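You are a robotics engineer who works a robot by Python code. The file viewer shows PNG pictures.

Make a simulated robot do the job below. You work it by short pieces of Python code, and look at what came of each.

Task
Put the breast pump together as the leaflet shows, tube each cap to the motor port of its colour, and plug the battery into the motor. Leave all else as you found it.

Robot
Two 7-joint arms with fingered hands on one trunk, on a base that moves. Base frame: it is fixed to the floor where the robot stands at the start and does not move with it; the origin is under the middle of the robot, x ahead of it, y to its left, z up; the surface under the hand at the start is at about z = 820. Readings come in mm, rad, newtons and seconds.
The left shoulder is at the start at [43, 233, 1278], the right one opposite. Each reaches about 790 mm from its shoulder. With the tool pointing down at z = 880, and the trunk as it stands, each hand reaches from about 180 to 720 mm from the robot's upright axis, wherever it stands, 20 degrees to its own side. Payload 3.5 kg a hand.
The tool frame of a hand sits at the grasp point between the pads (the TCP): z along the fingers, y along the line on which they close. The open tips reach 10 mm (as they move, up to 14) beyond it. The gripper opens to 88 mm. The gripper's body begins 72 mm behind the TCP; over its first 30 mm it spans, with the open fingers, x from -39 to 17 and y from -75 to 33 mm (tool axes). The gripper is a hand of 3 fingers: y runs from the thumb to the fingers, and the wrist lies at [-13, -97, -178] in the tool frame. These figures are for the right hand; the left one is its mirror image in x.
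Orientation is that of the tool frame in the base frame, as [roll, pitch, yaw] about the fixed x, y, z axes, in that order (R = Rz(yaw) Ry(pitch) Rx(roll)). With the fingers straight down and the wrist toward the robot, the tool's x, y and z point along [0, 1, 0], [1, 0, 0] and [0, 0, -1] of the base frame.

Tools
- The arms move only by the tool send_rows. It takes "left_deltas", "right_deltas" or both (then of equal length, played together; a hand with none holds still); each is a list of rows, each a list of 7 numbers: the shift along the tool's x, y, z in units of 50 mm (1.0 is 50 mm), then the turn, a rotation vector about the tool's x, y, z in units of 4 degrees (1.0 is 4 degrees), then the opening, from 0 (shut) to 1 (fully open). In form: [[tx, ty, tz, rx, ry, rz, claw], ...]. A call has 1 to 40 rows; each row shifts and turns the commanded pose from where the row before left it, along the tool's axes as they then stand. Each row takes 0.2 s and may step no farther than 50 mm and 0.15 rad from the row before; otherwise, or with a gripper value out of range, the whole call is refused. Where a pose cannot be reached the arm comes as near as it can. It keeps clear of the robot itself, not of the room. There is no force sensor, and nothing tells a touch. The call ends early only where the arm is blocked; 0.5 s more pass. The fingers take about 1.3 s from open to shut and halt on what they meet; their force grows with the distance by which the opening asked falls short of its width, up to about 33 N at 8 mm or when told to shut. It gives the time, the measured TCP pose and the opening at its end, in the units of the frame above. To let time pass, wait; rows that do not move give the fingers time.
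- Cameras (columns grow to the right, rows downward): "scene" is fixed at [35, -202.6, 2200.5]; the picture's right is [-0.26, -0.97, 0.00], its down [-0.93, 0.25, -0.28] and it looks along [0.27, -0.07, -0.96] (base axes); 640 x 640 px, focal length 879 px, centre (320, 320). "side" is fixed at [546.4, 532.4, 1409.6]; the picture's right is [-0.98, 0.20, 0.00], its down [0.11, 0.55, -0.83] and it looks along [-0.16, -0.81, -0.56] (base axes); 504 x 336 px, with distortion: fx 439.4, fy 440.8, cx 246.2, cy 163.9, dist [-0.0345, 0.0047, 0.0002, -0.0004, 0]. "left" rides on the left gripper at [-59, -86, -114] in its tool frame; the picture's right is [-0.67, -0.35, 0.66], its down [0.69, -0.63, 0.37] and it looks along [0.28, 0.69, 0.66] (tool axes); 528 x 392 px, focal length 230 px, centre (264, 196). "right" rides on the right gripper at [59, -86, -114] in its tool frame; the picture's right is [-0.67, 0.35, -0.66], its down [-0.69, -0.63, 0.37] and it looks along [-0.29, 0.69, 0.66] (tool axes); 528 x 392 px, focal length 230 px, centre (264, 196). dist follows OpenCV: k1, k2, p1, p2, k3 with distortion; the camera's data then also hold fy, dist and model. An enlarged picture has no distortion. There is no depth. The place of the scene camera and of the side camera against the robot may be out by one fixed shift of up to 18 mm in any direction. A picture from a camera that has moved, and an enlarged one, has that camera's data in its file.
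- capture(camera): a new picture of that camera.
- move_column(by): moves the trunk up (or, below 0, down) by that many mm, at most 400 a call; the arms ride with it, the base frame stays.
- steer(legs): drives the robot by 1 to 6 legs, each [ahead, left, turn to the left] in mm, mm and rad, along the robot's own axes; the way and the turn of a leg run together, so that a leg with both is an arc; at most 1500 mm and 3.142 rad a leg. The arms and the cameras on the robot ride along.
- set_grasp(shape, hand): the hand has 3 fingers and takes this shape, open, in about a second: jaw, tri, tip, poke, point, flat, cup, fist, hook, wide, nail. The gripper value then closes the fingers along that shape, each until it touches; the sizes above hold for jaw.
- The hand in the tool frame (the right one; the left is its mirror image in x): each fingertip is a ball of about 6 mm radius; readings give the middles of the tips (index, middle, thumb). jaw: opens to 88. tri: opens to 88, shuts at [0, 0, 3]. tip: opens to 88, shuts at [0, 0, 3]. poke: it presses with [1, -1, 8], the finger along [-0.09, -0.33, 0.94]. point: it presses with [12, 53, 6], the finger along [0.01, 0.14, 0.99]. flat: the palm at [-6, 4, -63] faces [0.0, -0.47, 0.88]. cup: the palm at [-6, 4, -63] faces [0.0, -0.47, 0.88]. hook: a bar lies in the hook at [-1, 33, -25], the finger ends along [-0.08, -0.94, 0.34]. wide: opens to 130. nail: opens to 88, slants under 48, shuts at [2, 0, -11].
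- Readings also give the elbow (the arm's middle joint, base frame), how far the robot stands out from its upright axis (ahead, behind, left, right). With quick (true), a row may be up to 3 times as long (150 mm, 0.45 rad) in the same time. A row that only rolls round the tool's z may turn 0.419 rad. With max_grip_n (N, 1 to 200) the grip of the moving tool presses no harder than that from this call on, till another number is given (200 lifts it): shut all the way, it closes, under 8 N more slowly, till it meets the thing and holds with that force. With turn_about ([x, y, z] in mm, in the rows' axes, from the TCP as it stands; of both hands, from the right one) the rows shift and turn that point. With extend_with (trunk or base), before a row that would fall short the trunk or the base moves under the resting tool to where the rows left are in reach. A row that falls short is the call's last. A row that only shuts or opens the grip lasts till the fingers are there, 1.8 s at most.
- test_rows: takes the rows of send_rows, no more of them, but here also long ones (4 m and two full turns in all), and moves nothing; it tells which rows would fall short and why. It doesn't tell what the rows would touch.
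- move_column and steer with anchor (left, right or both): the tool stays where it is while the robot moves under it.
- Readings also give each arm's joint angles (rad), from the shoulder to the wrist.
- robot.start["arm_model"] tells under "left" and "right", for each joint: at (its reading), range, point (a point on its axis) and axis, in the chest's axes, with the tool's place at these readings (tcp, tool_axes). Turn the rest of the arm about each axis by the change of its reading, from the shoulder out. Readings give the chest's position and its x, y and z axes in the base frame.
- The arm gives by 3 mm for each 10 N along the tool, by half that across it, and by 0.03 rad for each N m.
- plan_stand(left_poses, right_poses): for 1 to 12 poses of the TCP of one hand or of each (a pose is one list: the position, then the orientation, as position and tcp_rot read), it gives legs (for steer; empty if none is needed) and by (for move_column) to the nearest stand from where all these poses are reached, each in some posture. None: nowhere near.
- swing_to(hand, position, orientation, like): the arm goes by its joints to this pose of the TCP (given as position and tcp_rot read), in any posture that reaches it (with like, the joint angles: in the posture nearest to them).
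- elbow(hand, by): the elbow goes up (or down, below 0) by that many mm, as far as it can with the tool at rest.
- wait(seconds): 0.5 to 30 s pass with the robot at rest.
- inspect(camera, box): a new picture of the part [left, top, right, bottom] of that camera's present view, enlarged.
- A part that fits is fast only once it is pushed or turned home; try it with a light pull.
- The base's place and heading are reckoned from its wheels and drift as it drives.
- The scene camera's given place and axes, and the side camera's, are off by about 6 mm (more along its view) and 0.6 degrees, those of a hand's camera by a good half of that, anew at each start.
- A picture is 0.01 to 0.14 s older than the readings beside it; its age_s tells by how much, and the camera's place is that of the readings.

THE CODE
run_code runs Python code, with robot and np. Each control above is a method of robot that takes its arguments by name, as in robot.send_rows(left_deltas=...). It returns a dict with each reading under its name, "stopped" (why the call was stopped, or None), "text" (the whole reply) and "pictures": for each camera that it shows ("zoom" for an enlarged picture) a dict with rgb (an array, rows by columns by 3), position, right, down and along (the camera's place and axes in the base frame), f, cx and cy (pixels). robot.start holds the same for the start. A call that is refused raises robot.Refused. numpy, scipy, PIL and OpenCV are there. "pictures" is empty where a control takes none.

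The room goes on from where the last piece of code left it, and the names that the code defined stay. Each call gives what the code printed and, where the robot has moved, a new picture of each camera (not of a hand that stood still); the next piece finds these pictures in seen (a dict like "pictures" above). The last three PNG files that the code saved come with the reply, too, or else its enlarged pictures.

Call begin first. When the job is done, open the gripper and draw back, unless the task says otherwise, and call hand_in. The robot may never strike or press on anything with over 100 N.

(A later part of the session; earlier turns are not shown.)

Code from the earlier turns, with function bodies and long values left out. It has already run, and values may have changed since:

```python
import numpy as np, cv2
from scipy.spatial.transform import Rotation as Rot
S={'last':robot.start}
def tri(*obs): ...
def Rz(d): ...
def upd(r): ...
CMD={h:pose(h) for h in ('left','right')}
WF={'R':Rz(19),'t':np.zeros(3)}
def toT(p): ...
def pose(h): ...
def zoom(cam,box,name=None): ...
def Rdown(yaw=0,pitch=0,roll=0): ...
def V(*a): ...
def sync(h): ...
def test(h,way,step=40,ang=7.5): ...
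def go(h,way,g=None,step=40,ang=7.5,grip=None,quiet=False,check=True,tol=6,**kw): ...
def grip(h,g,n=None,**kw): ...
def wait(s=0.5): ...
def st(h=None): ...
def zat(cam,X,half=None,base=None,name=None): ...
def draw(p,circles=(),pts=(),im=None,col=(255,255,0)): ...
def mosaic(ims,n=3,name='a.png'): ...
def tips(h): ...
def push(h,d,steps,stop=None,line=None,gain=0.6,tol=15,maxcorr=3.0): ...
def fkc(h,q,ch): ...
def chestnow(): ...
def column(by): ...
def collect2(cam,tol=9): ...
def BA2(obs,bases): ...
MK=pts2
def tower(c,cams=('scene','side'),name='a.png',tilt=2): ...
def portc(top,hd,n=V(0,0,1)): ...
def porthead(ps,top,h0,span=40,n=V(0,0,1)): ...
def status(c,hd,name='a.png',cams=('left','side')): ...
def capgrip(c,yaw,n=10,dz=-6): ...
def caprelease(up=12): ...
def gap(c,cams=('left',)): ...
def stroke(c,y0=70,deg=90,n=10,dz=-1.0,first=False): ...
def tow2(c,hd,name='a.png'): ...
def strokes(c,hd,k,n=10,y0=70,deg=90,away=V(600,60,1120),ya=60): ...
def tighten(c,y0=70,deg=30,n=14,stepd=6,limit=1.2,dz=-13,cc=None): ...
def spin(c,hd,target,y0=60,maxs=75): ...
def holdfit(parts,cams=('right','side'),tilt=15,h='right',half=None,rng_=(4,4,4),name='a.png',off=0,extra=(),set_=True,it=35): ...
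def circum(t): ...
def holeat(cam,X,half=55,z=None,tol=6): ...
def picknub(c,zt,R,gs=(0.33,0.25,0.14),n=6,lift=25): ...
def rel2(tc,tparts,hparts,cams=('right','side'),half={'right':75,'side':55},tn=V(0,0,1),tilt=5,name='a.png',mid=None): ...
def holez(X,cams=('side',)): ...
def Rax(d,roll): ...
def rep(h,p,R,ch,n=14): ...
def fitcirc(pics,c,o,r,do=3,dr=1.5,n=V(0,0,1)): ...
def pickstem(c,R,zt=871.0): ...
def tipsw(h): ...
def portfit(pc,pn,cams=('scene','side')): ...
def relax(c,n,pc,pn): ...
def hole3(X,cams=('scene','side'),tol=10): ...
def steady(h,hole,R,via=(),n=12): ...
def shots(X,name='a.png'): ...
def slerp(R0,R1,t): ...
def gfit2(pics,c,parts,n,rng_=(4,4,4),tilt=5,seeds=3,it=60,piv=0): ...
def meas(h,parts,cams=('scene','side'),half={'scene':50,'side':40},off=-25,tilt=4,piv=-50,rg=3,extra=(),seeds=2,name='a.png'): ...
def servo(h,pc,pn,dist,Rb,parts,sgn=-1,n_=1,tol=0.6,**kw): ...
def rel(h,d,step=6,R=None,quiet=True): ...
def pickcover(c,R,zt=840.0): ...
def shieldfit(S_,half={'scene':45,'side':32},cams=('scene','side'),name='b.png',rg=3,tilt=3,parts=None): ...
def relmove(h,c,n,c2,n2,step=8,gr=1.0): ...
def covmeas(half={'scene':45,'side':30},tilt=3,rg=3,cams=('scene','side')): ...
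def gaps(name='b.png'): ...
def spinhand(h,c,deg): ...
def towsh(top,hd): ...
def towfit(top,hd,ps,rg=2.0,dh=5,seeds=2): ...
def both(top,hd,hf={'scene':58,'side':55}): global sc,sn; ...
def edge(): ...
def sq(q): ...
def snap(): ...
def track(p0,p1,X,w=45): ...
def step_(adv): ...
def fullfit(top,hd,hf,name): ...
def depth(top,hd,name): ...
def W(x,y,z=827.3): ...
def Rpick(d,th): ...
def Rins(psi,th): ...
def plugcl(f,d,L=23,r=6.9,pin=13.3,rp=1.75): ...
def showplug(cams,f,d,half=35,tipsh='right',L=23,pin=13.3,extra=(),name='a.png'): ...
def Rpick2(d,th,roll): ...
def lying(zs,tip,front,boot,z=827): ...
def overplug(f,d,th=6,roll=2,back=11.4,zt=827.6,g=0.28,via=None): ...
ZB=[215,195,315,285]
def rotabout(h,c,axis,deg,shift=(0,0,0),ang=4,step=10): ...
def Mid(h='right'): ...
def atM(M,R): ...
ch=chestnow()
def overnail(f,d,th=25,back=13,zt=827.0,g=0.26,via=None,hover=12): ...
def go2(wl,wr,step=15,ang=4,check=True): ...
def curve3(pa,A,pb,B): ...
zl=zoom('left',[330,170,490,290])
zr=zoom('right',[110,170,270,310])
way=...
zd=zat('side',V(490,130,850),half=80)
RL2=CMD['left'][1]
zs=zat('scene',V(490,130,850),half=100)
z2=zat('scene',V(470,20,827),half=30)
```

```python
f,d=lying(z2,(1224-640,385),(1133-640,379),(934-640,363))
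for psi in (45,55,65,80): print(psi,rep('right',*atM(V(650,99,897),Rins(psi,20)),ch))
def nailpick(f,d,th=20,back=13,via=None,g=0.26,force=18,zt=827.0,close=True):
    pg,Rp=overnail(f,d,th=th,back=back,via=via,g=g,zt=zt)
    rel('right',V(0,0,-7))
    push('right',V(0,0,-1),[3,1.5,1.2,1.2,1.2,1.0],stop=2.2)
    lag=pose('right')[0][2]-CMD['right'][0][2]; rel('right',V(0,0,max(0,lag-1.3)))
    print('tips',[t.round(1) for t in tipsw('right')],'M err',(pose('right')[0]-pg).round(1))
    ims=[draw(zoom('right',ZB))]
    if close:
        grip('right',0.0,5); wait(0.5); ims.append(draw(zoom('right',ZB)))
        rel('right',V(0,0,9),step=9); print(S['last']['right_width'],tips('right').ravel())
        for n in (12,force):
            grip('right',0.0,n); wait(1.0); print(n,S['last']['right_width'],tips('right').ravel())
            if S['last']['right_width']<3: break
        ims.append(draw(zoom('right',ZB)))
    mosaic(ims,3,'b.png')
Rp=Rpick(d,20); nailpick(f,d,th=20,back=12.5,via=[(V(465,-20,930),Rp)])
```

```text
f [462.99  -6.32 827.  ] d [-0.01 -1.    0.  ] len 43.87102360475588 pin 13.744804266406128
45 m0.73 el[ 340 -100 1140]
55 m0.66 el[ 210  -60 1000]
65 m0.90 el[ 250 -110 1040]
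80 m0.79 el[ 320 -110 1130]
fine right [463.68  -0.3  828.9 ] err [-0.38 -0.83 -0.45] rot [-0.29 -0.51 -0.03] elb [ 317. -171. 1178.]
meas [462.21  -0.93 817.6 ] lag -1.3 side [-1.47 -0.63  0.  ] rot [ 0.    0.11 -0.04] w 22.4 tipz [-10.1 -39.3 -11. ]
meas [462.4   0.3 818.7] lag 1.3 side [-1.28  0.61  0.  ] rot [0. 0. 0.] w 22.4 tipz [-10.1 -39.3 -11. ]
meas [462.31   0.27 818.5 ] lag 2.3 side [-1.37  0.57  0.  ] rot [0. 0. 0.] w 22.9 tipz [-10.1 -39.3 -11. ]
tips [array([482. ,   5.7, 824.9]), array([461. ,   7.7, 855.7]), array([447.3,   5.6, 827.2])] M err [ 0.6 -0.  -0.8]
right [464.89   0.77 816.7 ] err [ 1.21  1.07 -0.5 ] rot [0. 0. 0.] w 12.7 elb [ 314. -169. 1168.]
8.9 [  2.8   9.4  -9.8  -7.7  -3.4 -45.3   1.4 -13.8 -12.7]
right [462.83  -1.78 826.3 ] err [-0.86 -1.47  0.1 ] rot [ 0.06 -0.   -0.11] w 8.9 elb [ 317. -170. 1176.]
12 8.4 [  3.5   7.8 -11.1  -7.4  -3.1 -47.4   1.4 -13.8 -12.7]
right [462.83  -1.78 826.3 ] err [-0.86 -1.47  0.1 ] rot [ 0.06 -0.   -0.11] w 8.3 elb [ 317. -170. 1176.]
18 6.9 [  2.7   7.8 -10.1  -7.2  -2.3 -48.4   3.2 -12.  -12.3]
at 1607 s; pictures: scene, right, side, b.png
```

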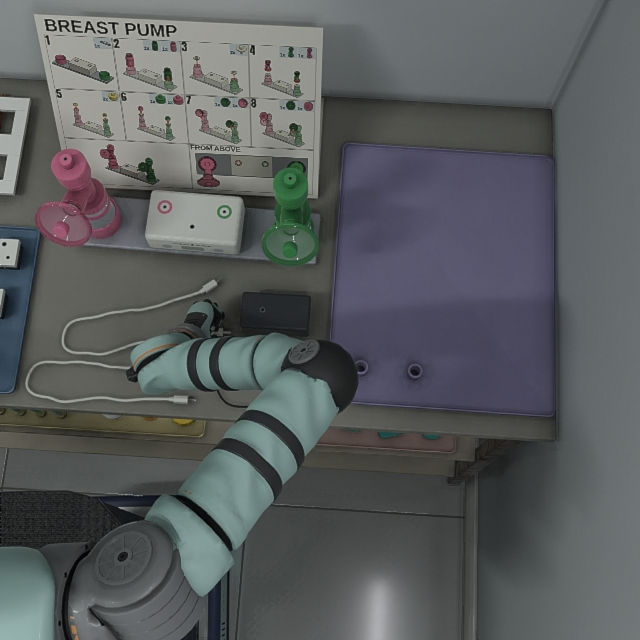

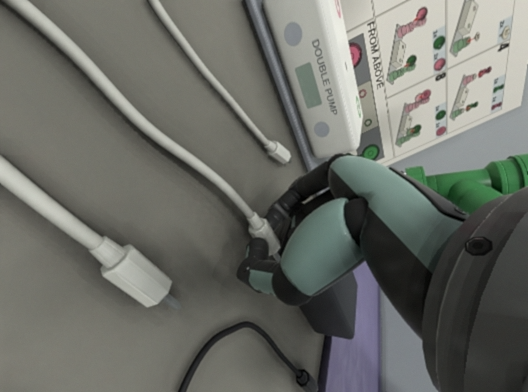

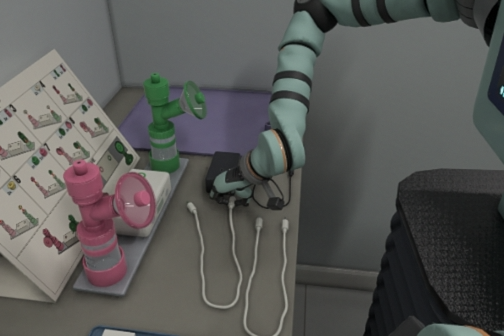

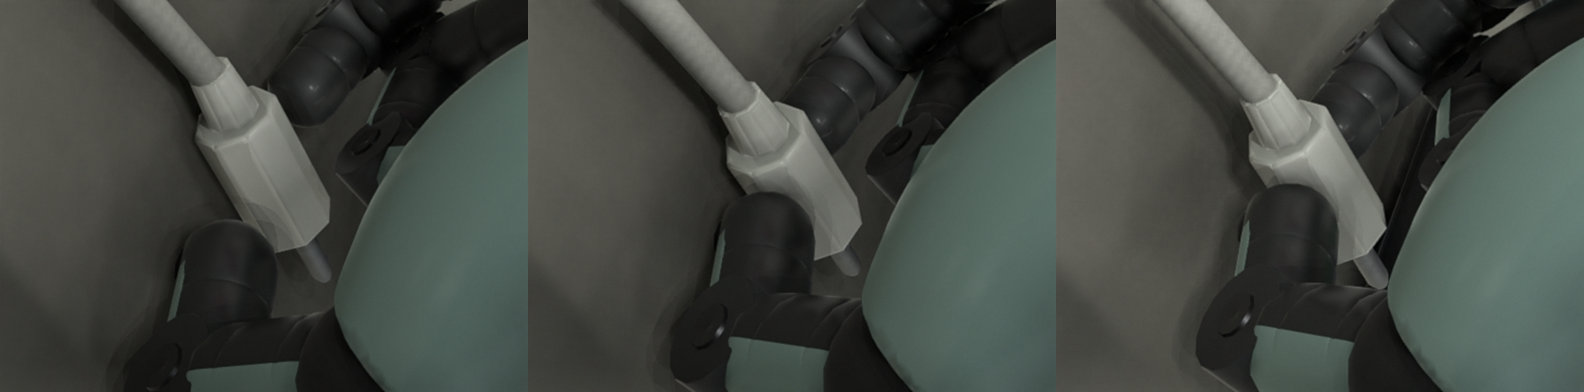

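```python
tm=(tips('right')[0]+tips('right')[2])/2
ims=[]
for th,M in [(95,V(466,10,843)),(80,V(470,16,852)),(65,V(474,24,864)),(50,V(478,32,878)),(35,V(482,40,892)),(20,V(486,48,906))]:
    go('right',atM(M,Rins(90,th)),step=3,ang=0.5,quiet=True); print(th,S['last']['right_width'],tips('right').ravel(),toT(S['last']['right_elbow']).round(0)); ims.append(draw(zoom('right',ZB)))
    if S['last']['right_width']<3: break
mosaic(ims,3,'b.png')
```

```text
95 6.8 [  2.7   7.8 -10.1  -7.2  -2.3 -48.4   3.2 -12.  -12.3] [ 295. -204. 1190.]
80 6.8 [  2.9   6.6 -11.   -7.2  -2.3 -48.4   3.5 -13.3 -11.1] [ 275. -230. 1198.]
65 7.2 [  2.9   6.6 -11.   -7.2  -2.3 -48.4   3.5 -13.3 -11.1] [ 250. -246. 1190.]
50 6.9 [  2.4   7.7 -10.   -7.2  -2.3 -48.4   3.5 -13.3 -11.1] [ 218. -260. 1166.]
wanted [484.1   47.48 883.16] at [476.59  47.18 880.3 ] elbow [ 190.12 -257.44 1126.3 ] []
Traceback (most recent call last):
  File "code266", line 5, in <module>
    go('right',atM(M,Rins(90,th)),step=3,ang=0.5,quiet=True); print(th,S['last']['right_width'],tips('right').ravel(),toT(S['last']['right_elbow']).round(0)); ims.append(draw(zoom('right',ZB)))
    ~~^^^^^^^^^^^^^^^^^^^^^^^^^^^^^^^^^^^^^^^^^^^^^^^^^^^^^^
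Halt: stopped or off
at 1638 s; pictures: scene, right, side, 3798_zoom.png, 3801_zoom.png, 3804_zoom.png
```

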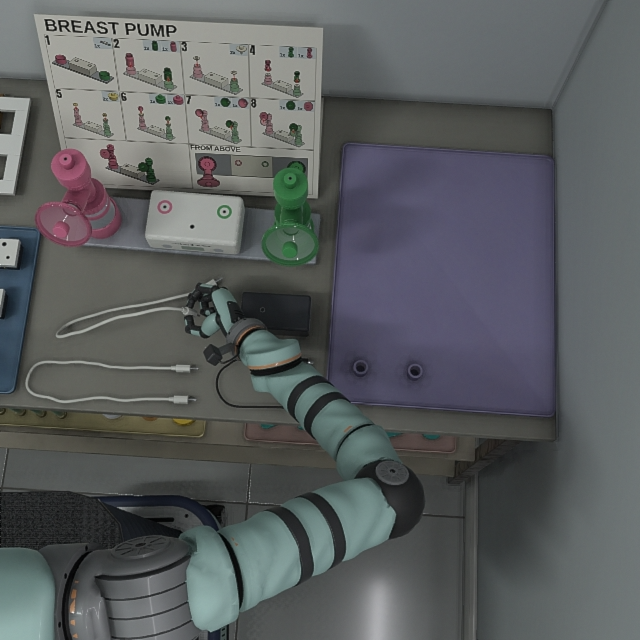

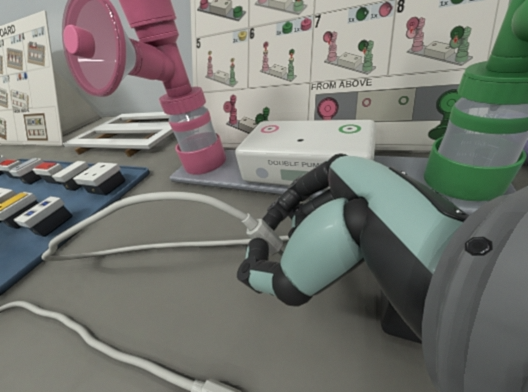

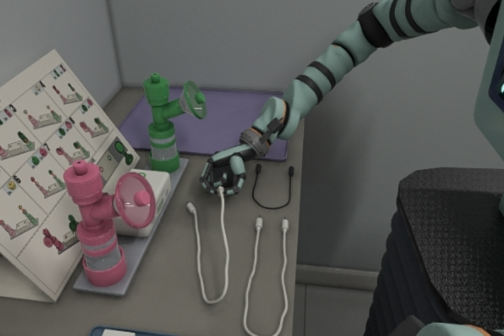

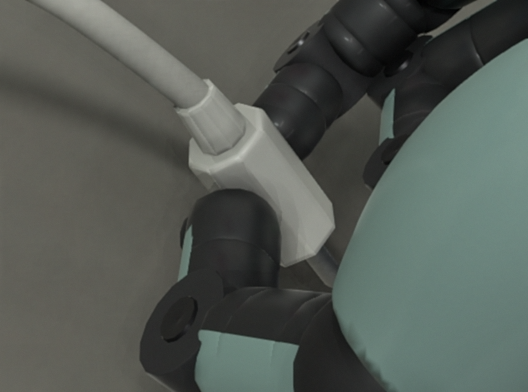

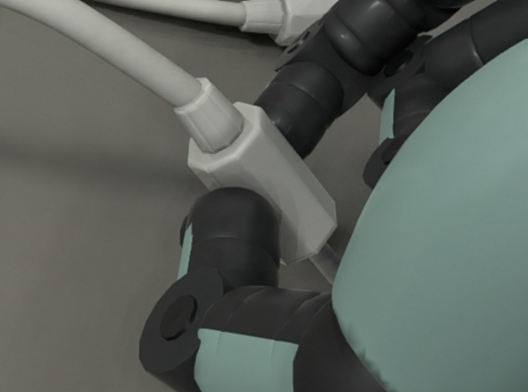

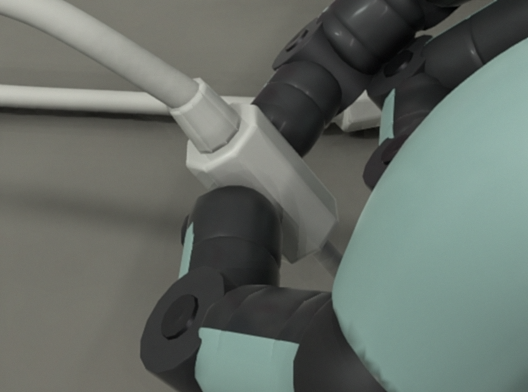

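```python
st('right'); print(S['last']['text'][-500:]); print(CMD['right'][0])
for j in robot.start['arm_model']['right']['joints'] if isinstance(robot.start['arm_model']['right'],dict) and 'joints' in robot.start['arm_model']['right'] else robot.start['arm_model']['right']:
    print(j if not isinstance(j,dict) else j.get('range'))
zd=zat('side',V(480,-10,880),half=45); zs=zat('scene',V(480,-40,880),half=60)
mosaic([draw(zs,pts=[MK['bj']]),draw(zd,pts=[MK['bj']]),draw(zoom('right',ZB))],3,'a.png')
```

```text
right [476.59  47.18 880.3 ] x [0.   0.58 0.82] y [ 1. -0. -0.] z [-0.    0.82 -0.58] w 6.9 J [ 0.43  1.12 -1.02  1.69 -0.07  0.06  2.21] el [ 190. -257. 1126.]
s: [[2.4, 7.7, -10.0], [-7.2, -2.3, -48.4], [3.5, -13.3, -11.1]]
right_joint angles: [0.428, 1.117, -1.021, 1.693, -0.066, 0.061, 2.215]
right_elbow: [91.3, -308.1, 1126.3]
right joints allow a turn about the tool's z of: [1.222, -2.094]
trunk travel left (down, up): [-332.0, 123.0]
robot x, y, heading: [85.8, 197.9, -0.259]
stands out: [488.0, 261.0, 604.0, 561.0]
chest position: [71.4, 205.4, 1258.2]
chest axes: [[0.9666, -0.2527, -0.0417], [0.2529, 0.9675, -0.0001], [0.0404, -0.0105, 0.9991]]
[484.1   47.48 883.16]
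at
range
point
axis
slides
tcp
tool_axes
at 1638 s; pictures: a.png
```

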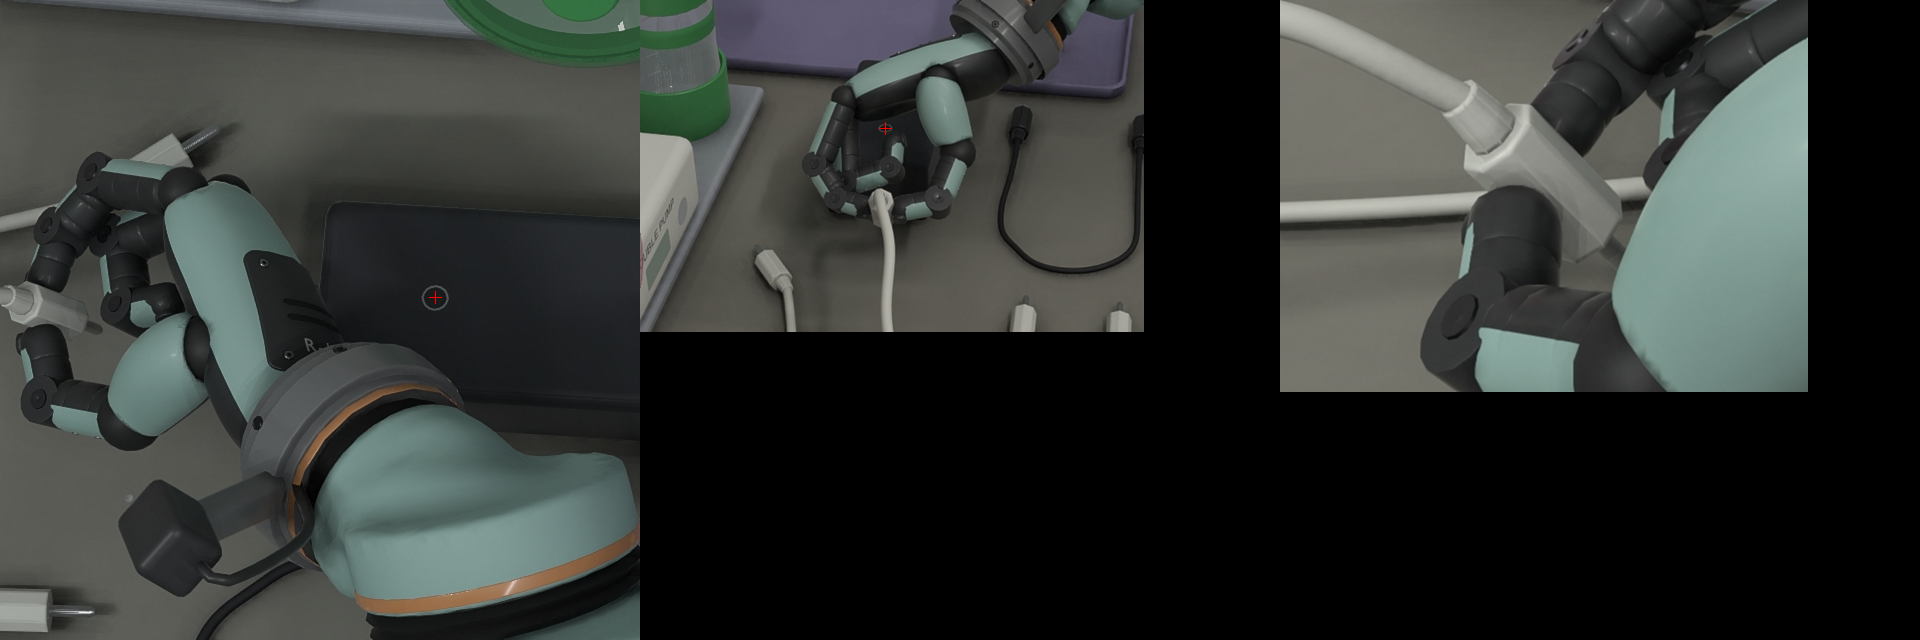

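```python
sync('right'); ims=[]
for psi,th,M in [(82,22,V(500,50,908)),(70,12,V(535,60,922))]:
    go('right',atM(M,Rins(psi,th)),step=3,ang=0.5,quiet=True,tol=12); print(th,S['last']['right_width'],tips('right').ravel(),toT(S['last']['right_elbow']).round(0),pose('right')[0]-CMD['right'][0]); ims.append(draw(zoom('right',ZB)))
    if S['last']['right_width']<3: break
wait(3)
def look3(X,half=22,name='a.png',pts=(),circ=()):
    global zs,zd,zr
    zs=zat('scene',X,half=half); zd=zat('side',X,half=half*0.9); zr=zoom('right',ZB)
    mosaic([draw(z,circ,pts=pts) for z in (zs,zd,zr)],3,name)
look3(Mid()); st('right')
```

```text
22 6.8 [  2.4   7.7 -10.   -7.2  -2.3 -48.4   3.5 -13.3 -11.1] [ 166. -237. 1081.] [0.27 0.26 1.73]
12 6.8 [  2.4   7.7 -10.   -7.2  -2.3 -48.4   3.5 -13.3 -11.1] [ 141. -188. 1022.] [ 1.   -1.12  1.01]
right [541.48  67.97 917.7 ] x [0.07 0.2  0.98] y [ 0.94 -0.34  0.  ] z [ 0.34  0.92 -0.21] w 6.5 J [ 0.18  0.69 -0.52  1.57 -0.01  0.06  2.1 ] el [ 141. -188. 1022.]
at 1657 s; pictures: scene, right, side, a.png
```

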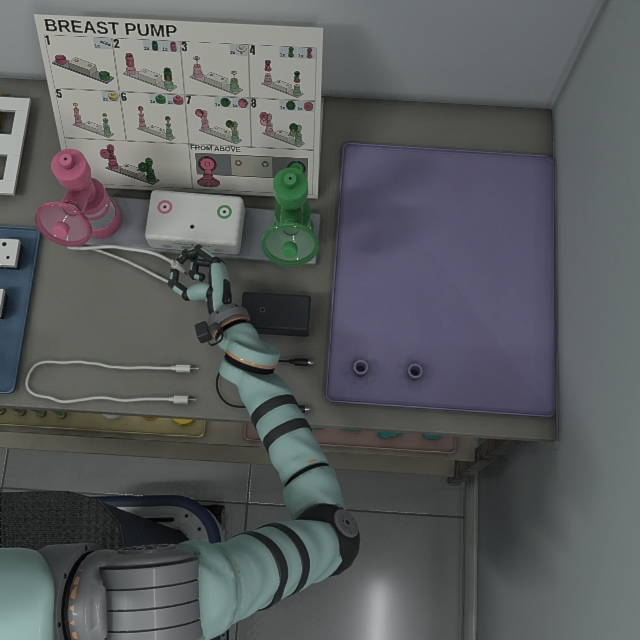

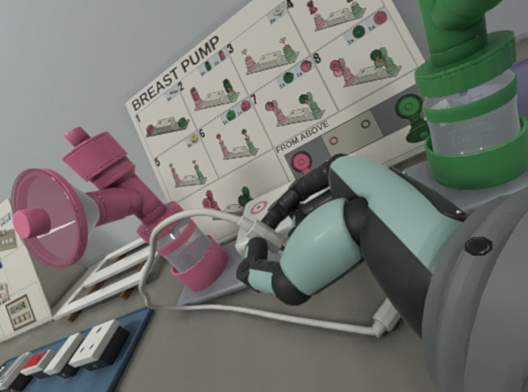

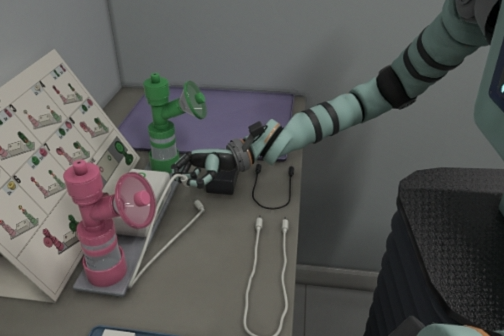

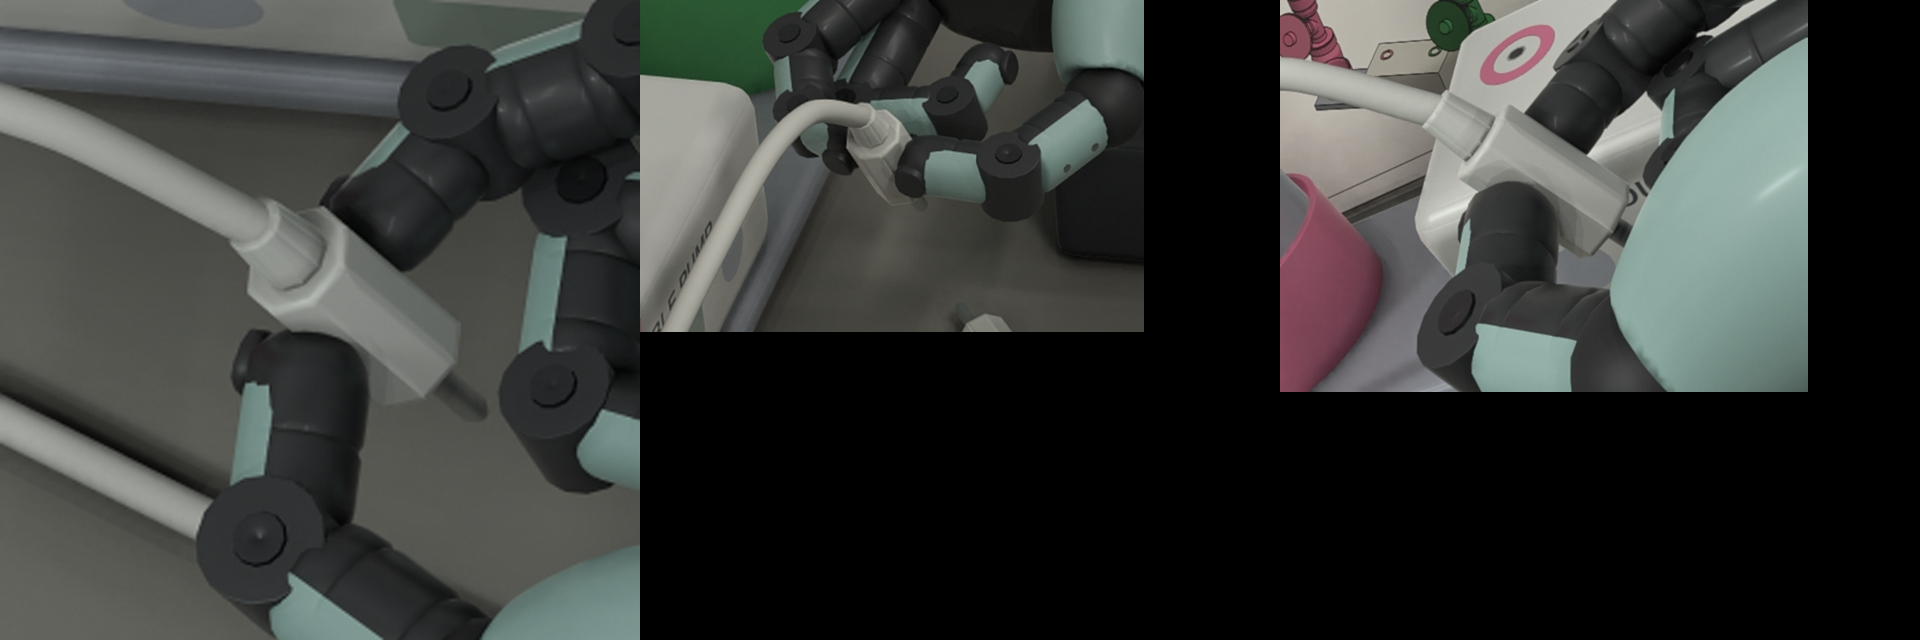

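```python
def plug3(ts,td,bs,bd):
    t_,e=tri((zs,*ts),(zd,*td)); b_,e2=tri((zs,*bs),(zd,*bd)); ax=(t_-b_)/np.linalg.norm(t_-b_); p,R=pose('right')
    print('tip',t_,e,'boot',b_,e2,'len %.1f'%np.linalg.norm(t_-b_)); print('axis',ax,'tilt %.1f'%np.degrees(np.arccos(-ax[2])),'tool',R.T@ax,'theta %.1f'%np.degrees(np.arcsin((R.T@ax)[2])),'tip tool',R.T@(t_-p))
    return t_,ax
t_,ax=plug3((484,415),(283,207),(257,223),(227,112))
```

```text
tip [532.41  47.19 899.74] [0.07 0.07] boot [537.82  65.76 939.07] [0.48 0.48] len 43.8
axis [-0.12 -0.42 -0.9 ] tilt 26.2 tool [-0.97  0.03 -0.24] theta -14.1 tip tool [-22.29  -1.48 -18.37]
at 1657 s; pictures: none, as the robot has not moved
```

```python
p,R=pose('right'); TIP=R.T@(t_-p); AX=R.T@ax
def atT(X,R): return (np.array(X,float)-R@TIP,R)
way=[atT(V(590,70,902),Rins(52,10)),atT(MK['pp']+V(0,0,14),Rins(35,8))]
print(test('right',way))
go('right',way,step=5,ang=1.2,quiet=True,tol=12); wait(2); st('right')
look3(MK['pp']+V(0,0,22),pts=[MK['pp'],pose('right')[0]+pose('right')[1]@TIP])
```

```text
every row is in reach
right [669.88 110.43 916.  ] x [0.11 0.08 0.99] y [ 0.58 -0.82  0.01] z [ 0.81  0.57 -0.14] w 6.3 J [ 0.55  0.34 -0.69  1.13  1.86  0.81 -0.09] el [ 242.  -66. 1015.]
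at 1671 s; pictures: scene, right, side, a.png
```

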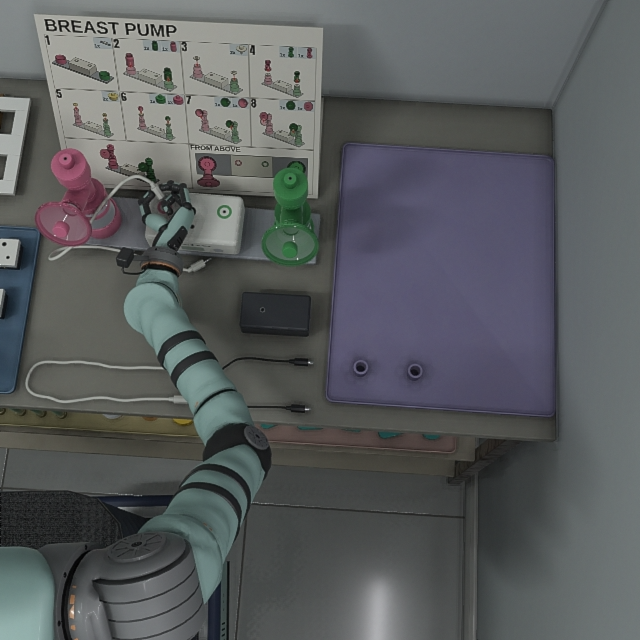

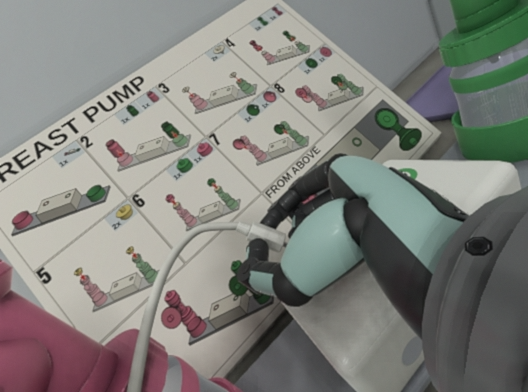

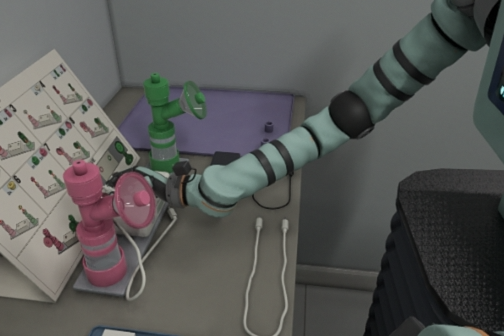

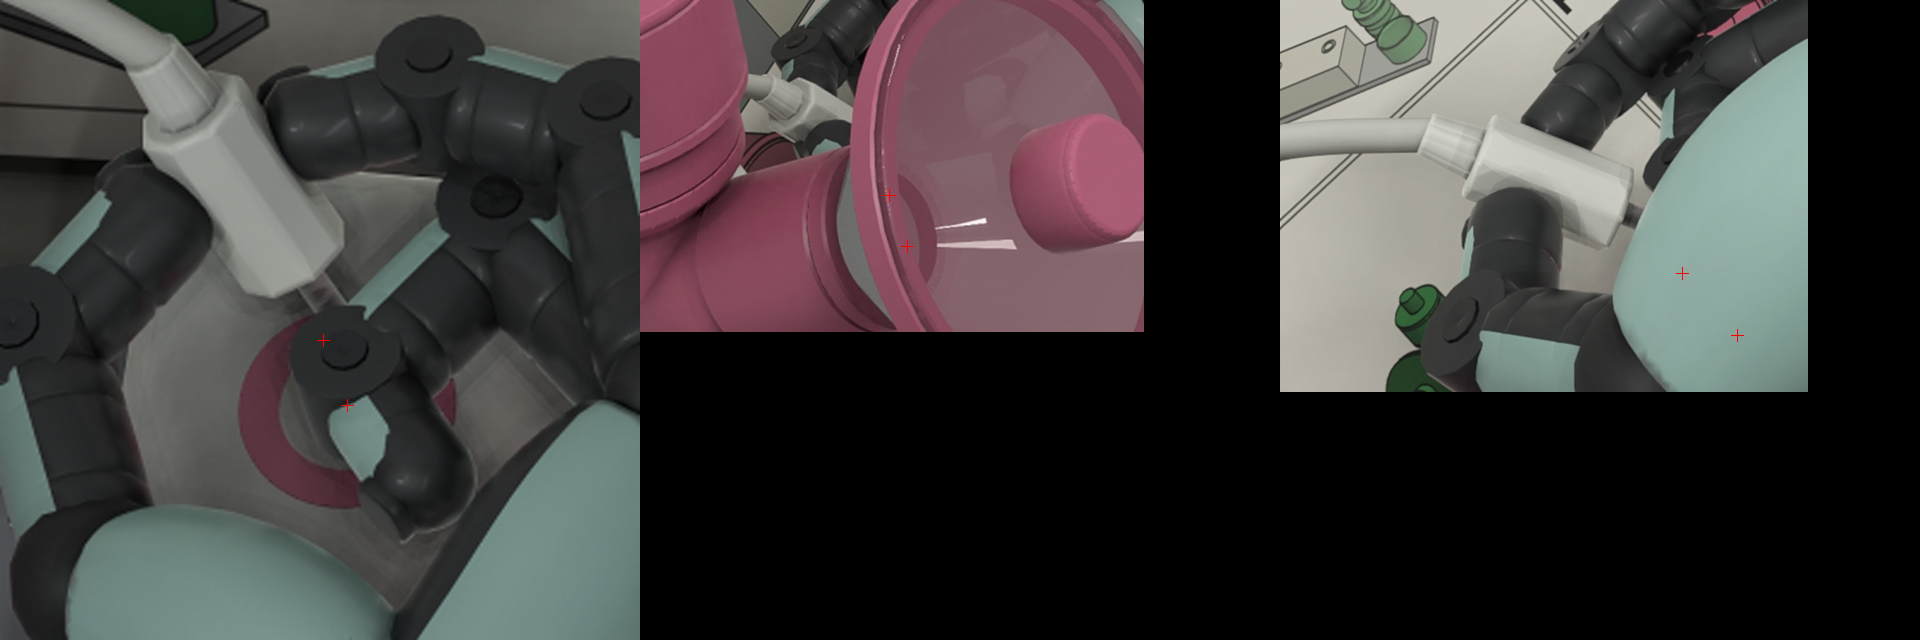

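```python
way=[atM(V(600,75,925),Rins(52,15)),atM(V(520,45,915),Rins(80,35)),atM(V(480,25,885),Rins(100,70)),atM(V(478,25,850),Rins(112,100))]
print(test('right',way))
go('right',way,step=10,ang=2.5,quiet=True,tol=14); wait(2); st('right')
zs=zat('scene',V(490,130,850),half=100); zd=zat('side',V(490,130,850),half=80)
mosaic([draw(zs),draw(zd),draw(zoom('right',ZB))],3,'a.png')
```

```text
right hand would fall short: row 19 (row 19: joint 3, 5 at its end (1 is at the shoulder); short by 3.0 mm and 0.07 rad; another posture of the arm reaches the last pose; with extend_with the robot looks for a place from which the rows are in reach)
Traceback (most recent call last):
  File "code271", line 4, in <module>
    go('right',way,step=10,ang=2.5,quiet=True,tol=14); wait(2); st('right')
    ~~^^^^^^^^^^^^^^^^^^^^^^^^^^^^^^^^^^^^^^^^^^^^^^^
Halt: right hand would fall short: row 12 (row 12: joint 3, 5 at its end (1 is at the shoulder); short by 2.0 mm and 0.052 rad; another posture of the arm reaches the last pose; with extend_with the robot looks for a place from which the rows are in reach)
at 1680 s; pictures: scene, right, side
```

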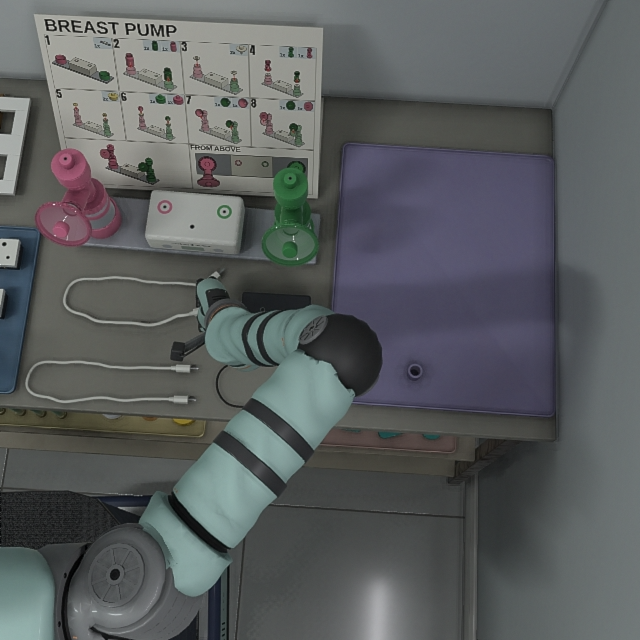

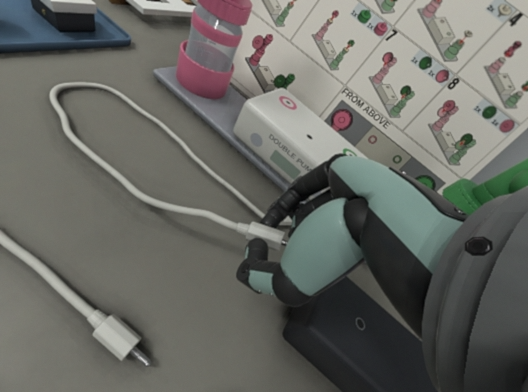

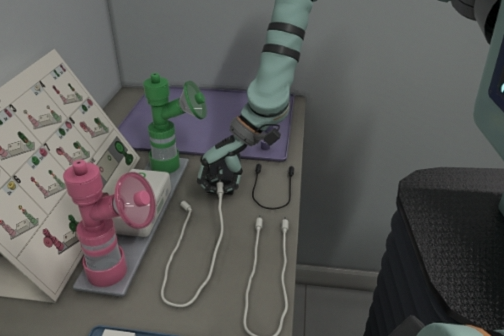

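```python
sync('right'); st('right'); print(Mid()); R=CMD['right'][1]
way=[atM(V(482,42,860),R),atM(V(482,42,832),R)]
print(test('right',way))
go('right',way,step=6,quiet=True); grip('right',0.26,5); wait(0.5)
rel('right',V(0,-20,110),step=20); st('right')
print(robot.start['arm_model']['right']['range'])
```

```text
right [481.68  26.07 871.3 ] x [-0.19  0.94  0.3 ] y [0.98 0.19 0.01] z [-0.05  0.29 -0.95] w 6.3 J [ 1.45  1.09 -2.25  1.85  2.74  0.48 -0.65] el [ 320. -193. 1281.]
[478.44  24.99 881.72]
every row is in reach
right [485.32  44.14 821.8 ] err [1.27 1.2  1.35] rot [0.09 0.13 0.03] w 23.2 elb [ 331. -171. 1233.]
right [484.01  23.39 931.7 ] x [-0.19  0.94  0.3 ] y [0.98 0.19 0.01] z [-0.05  0.3  -0.95] w 23.3 J [ 1.68  1.16 -2.38  1.97  2.85  0.44 -0.66] el [ 307. -196. 1335.]
[[-1.15192, 2.96706], [-0.40143, 2.56563], [-2.56563, 2.56563], [0.03491, 2.51327], [-2.86234, 2.86234], [-2.86234, 2.86234], [-3.00197, 3.00197]]
at 1686 s; pictures: scene, right, side
```

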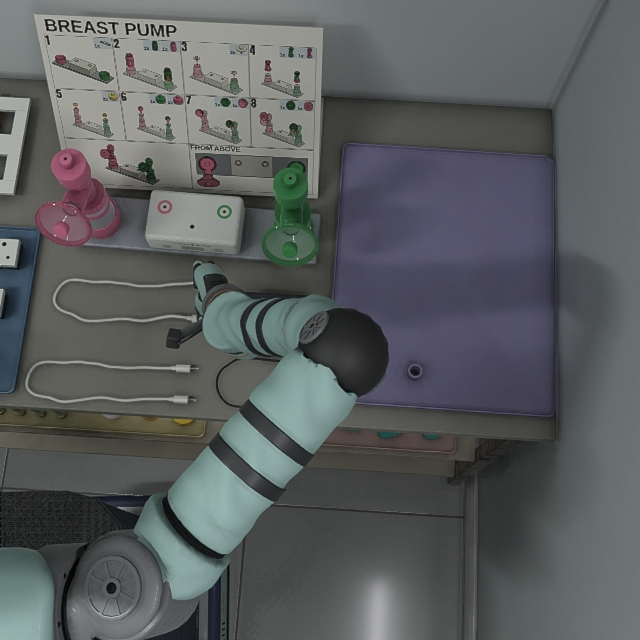

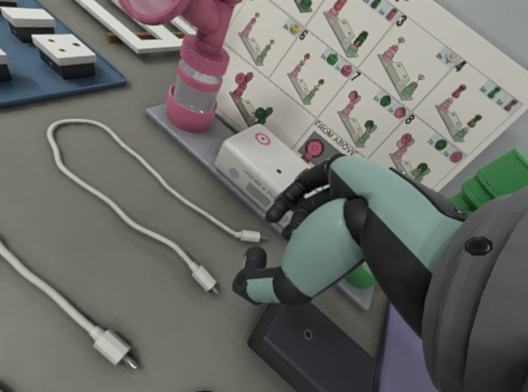

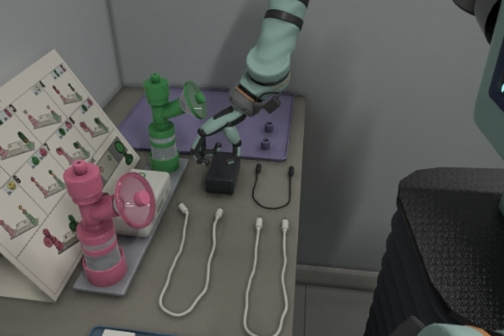

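```python
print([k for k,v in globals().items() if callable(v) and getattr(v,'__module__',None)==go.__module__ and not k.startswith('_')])
print(WF if not isinstance(WF,dict) else {k:v for k,v in WF.items()})
R=CMD['right'][1]
for tg in [(V(400,-120,1060),Rins(80,55)),(V(400,-150,1080),Rins(70,40)),(V(420,-100,1000),R)]:
    print(test('right',[tg]))
```

```text
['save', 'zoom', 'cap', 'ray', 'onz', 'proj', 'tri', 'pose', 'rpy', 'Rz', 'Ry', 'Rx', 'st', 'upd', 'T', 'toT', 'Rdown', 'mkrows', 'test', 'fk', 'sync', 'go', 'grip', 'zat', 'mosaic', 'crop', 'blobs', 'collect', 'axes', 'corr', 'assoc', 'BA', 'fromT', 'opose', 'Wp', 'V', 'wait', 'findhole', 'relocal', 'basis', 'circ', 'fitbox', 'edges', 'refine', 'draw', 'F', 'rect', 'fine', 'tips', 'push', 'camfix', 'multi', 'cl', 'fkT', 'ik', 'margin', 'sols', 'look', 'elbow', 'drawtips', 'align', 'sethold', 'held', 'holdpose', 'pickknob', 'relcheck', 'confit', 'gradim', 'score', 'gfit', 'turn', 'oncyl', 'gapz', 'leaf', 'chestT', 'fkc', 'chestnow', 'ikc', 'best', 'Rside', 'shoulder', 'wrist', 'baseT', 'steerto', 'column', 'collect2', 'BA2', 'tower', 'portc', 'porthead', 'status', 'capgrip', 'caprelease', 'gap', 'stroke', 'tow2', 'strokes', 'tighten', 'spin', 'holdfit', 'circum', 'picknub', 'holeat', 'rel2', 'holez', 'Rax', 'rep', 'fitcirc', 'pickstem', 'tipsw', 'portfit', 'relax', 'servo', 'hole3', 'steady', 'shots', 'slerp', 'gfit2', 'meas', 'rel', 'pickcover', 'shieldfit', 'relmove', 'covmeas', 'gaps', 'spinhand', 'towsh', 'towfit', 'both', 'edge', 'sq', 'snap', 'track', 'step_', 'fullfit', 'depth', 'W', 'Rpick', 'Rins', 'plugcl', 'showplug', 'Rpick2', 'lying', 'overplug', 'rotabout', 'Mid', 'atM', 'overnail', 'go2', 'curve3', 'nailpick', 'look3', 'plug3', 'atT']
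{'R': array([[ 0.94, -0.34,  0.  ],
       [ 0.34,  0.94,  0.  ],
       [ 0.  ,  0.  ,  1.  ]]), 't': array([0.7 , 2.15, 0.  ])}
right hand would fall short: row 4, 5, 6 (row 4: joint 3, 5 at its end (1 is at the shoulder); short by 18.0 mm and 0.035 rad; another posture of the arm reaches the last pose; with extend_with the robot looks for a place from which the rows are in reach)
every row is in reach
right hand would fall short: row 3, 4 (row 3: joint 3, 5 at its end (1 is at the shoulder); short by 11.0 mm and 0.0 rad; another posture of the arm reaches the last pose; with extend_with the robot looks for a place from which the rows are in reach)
at 1686 s; pictures: scene, side
```

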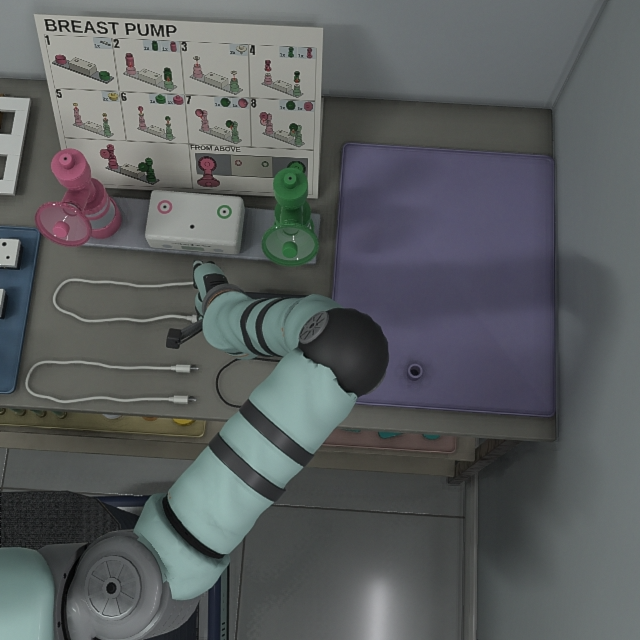

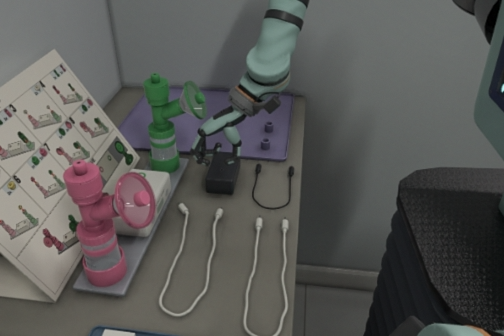

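```python
def toB(p,R,h='right'):
    L=S['last']; pb=np.array(L[h+'_position']); Rb=Rot.from_euler('xyz',L[h+'_tcp_rot']).as_matrix(); pt,Rt=pose(h); A=Rb@Rt.T
    return list(pb+A@(p-pt)),list(Rot.from_matrix(A@R).as_euler('xyz'))
way=[(V(440,10,1000),Rins(85,55)),(V(390,-110,1080),Rins(70,40))]
print(test('right',way))
go('right',way,quiet=True,tol=14); st('right')
```

```text
every row is in reach
right [ 391.49 -110.53 1081.1 ] x [0.23 0.6  0.77] y [ 0.94 -0.35 -0.01] z [ 0.26  0.72 -0.64] w 23.3 J [ 1.67  2.22 -2.26  2.34  2.56  0.05 -0.06] el [  29. -302. 1346.]
at 1689 s; pictures: scene, right, side
```

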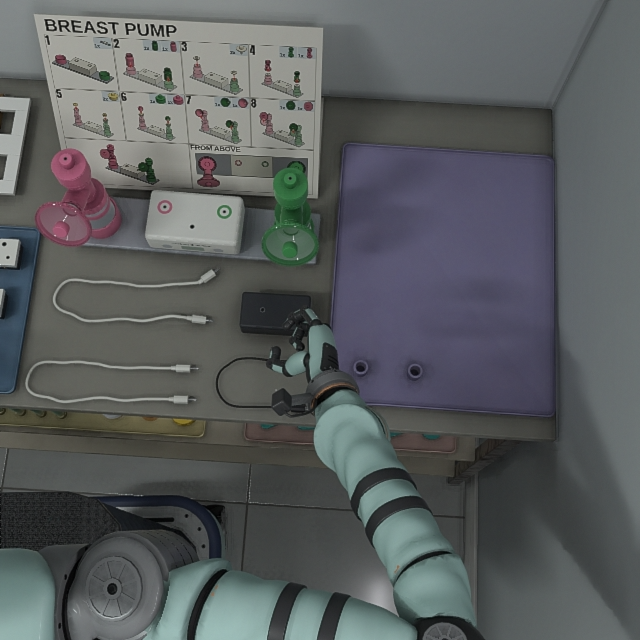

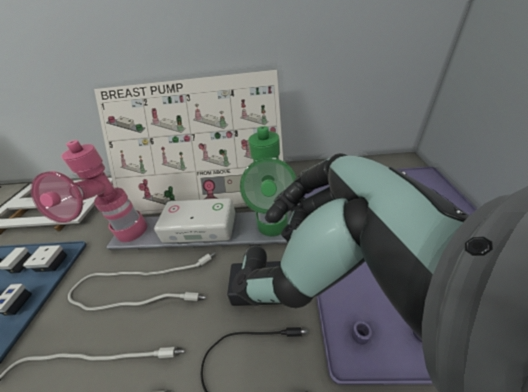

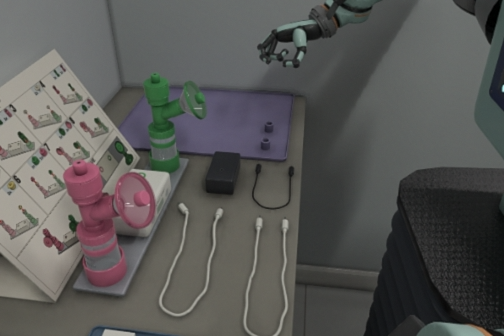

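```python
q0=np.array(S['last']['right_joint angles']); q1=np.array([0.3,1.55,-0.5,2.25,1.13,-1.2,1.3]); ch=chestnow()
for s in np.linspace(0,1,7):
    o=fkc('right',q0+(q1-q0)*s,ch); print([np.round(x,0) if np.ndim(x)==1 else np.round(x[:,2],2) if np.shape(x)==(3,3) else np.round(x,0)[[3,5]] for x in o])
```

```text
[array([ 388., -109., 1083.]), array([ 0.26,  0.72, -0.64]), array([[  23., -299., 1344.],
       [ 248., -211., 1188.]]), array([[ 1.,  0.,  1.],
       [ 0., -0., -1.]])]
[array([ 376.,  -79., 1074.]), array([ 0.02,  0.65, -0.76]), array([[  58., -299., 1360.],
       [ 276., -200., 1203.]]), array([[ 1.,  0.,  1.],
       [ 0., -0., -1.]])]
[array([ 362.,  -62., 1051.]), array([-0.19,  0.49, -0.85]), array([[  93., -299., 1361.],
       [ 302., -178., 1207.]]), array([[ 0.,  0.,  1.],
       [ 1., -0., -1.]])]
[array([ 359.,  -58., 1027.]), array([-0.29,  0.29, -0.91]), array([[ 123., -300., 1347.],
       [ 323., -151., 1203.]]), array([[ 0.,  0.,  1.],
       [ 1., -0., -0.]])]
[array([ 373.,  -62., 1009.]), array([-0.27,  0.12, -0.96]), array([[ 144., -301., 1321.],
       [ 336., -127., 1197.]]), array([[ 0.,  0.,  1.],
       [ 1., -0., -0.]])]
[array([ 404.,  -75., 1003.]), array([-0.15, -0.01, -0.99]), array([[ 151., -304., 1287.],
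       [ 342., -112., 1193.]]), array([[ 0.,  0.,  1.],
       [ 1., -0., -0.]])]
[array([ 442., -105., 1014.]), array([ 0.02, -0.1 , -1.  ]), array([[ 142., -307., 1250.],
       [ 343., -110., 1191.]]), array([[ 0.,  0.,  1.],
       [ 1., -0.,  0.]])]
at 1689 s; pictures: none, as the robot has not moved
```

```python
pb,ob=toB(V(440,-130,1040),Rdown(0))
r=robot.swing_to(hand='right',position=[float(x) for x in pb],orientation=[float(x) for x in ob],like=[0.3,1.55,-0.5,2.25,1.13,-1.2,1.3]); upd(r); print(r['stopped']); wait(0.5); sync('right'); st('right')
z2=zat('scene',V(482,40,827),half=30); zs=zat('scene',V(490,130,850),half=100)
mosaic([draw(z2),draw(zs)],2,'a.png')
```

```text
None
right [ 441.38 -129.59 1039.4 ] x [0. 1. 0.] y [ 1. -0.  0.] z [ 0.  0. -1.] w 23.3 J [ 0.22  1.75 -0.42  2.23  1.25 -1.    1.33] el [ 122. -307. 1306.]
at 1692 s; pictures: scene, right, side, a.png
```

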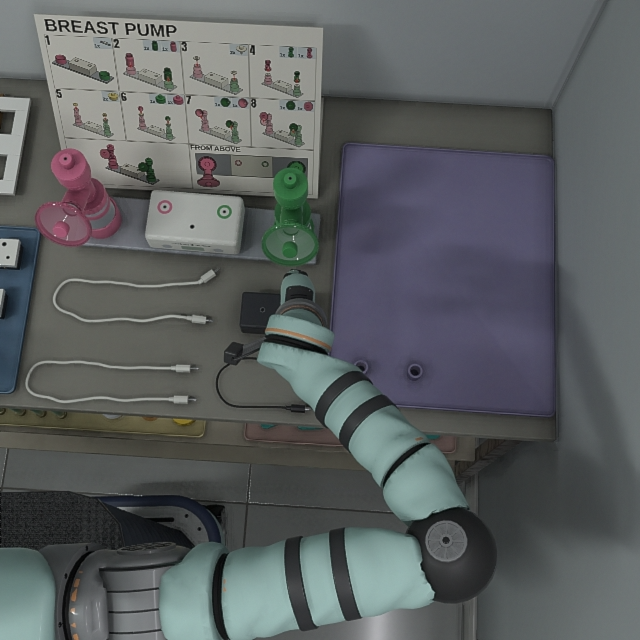

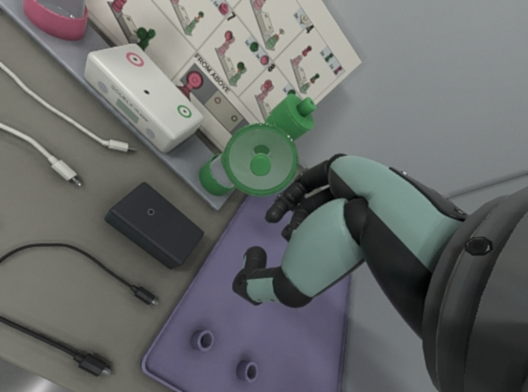

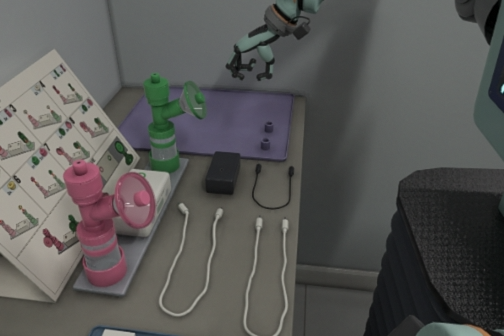

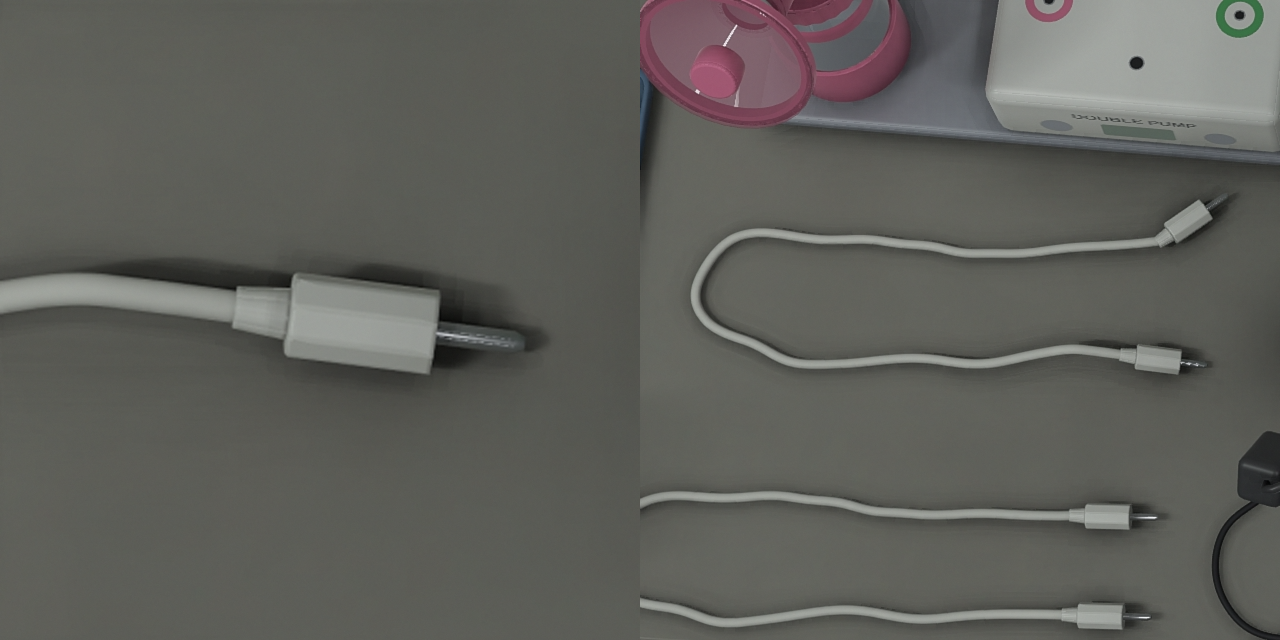

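```python
z2=zat('scene',V(558,18,827),half=25); z3=zat('side',V(558,18,827),half=20)
mosaic([draw(z2),draw(z3)],2,'a.png')
```

```text
at 1692 s; pictures: a.png
```

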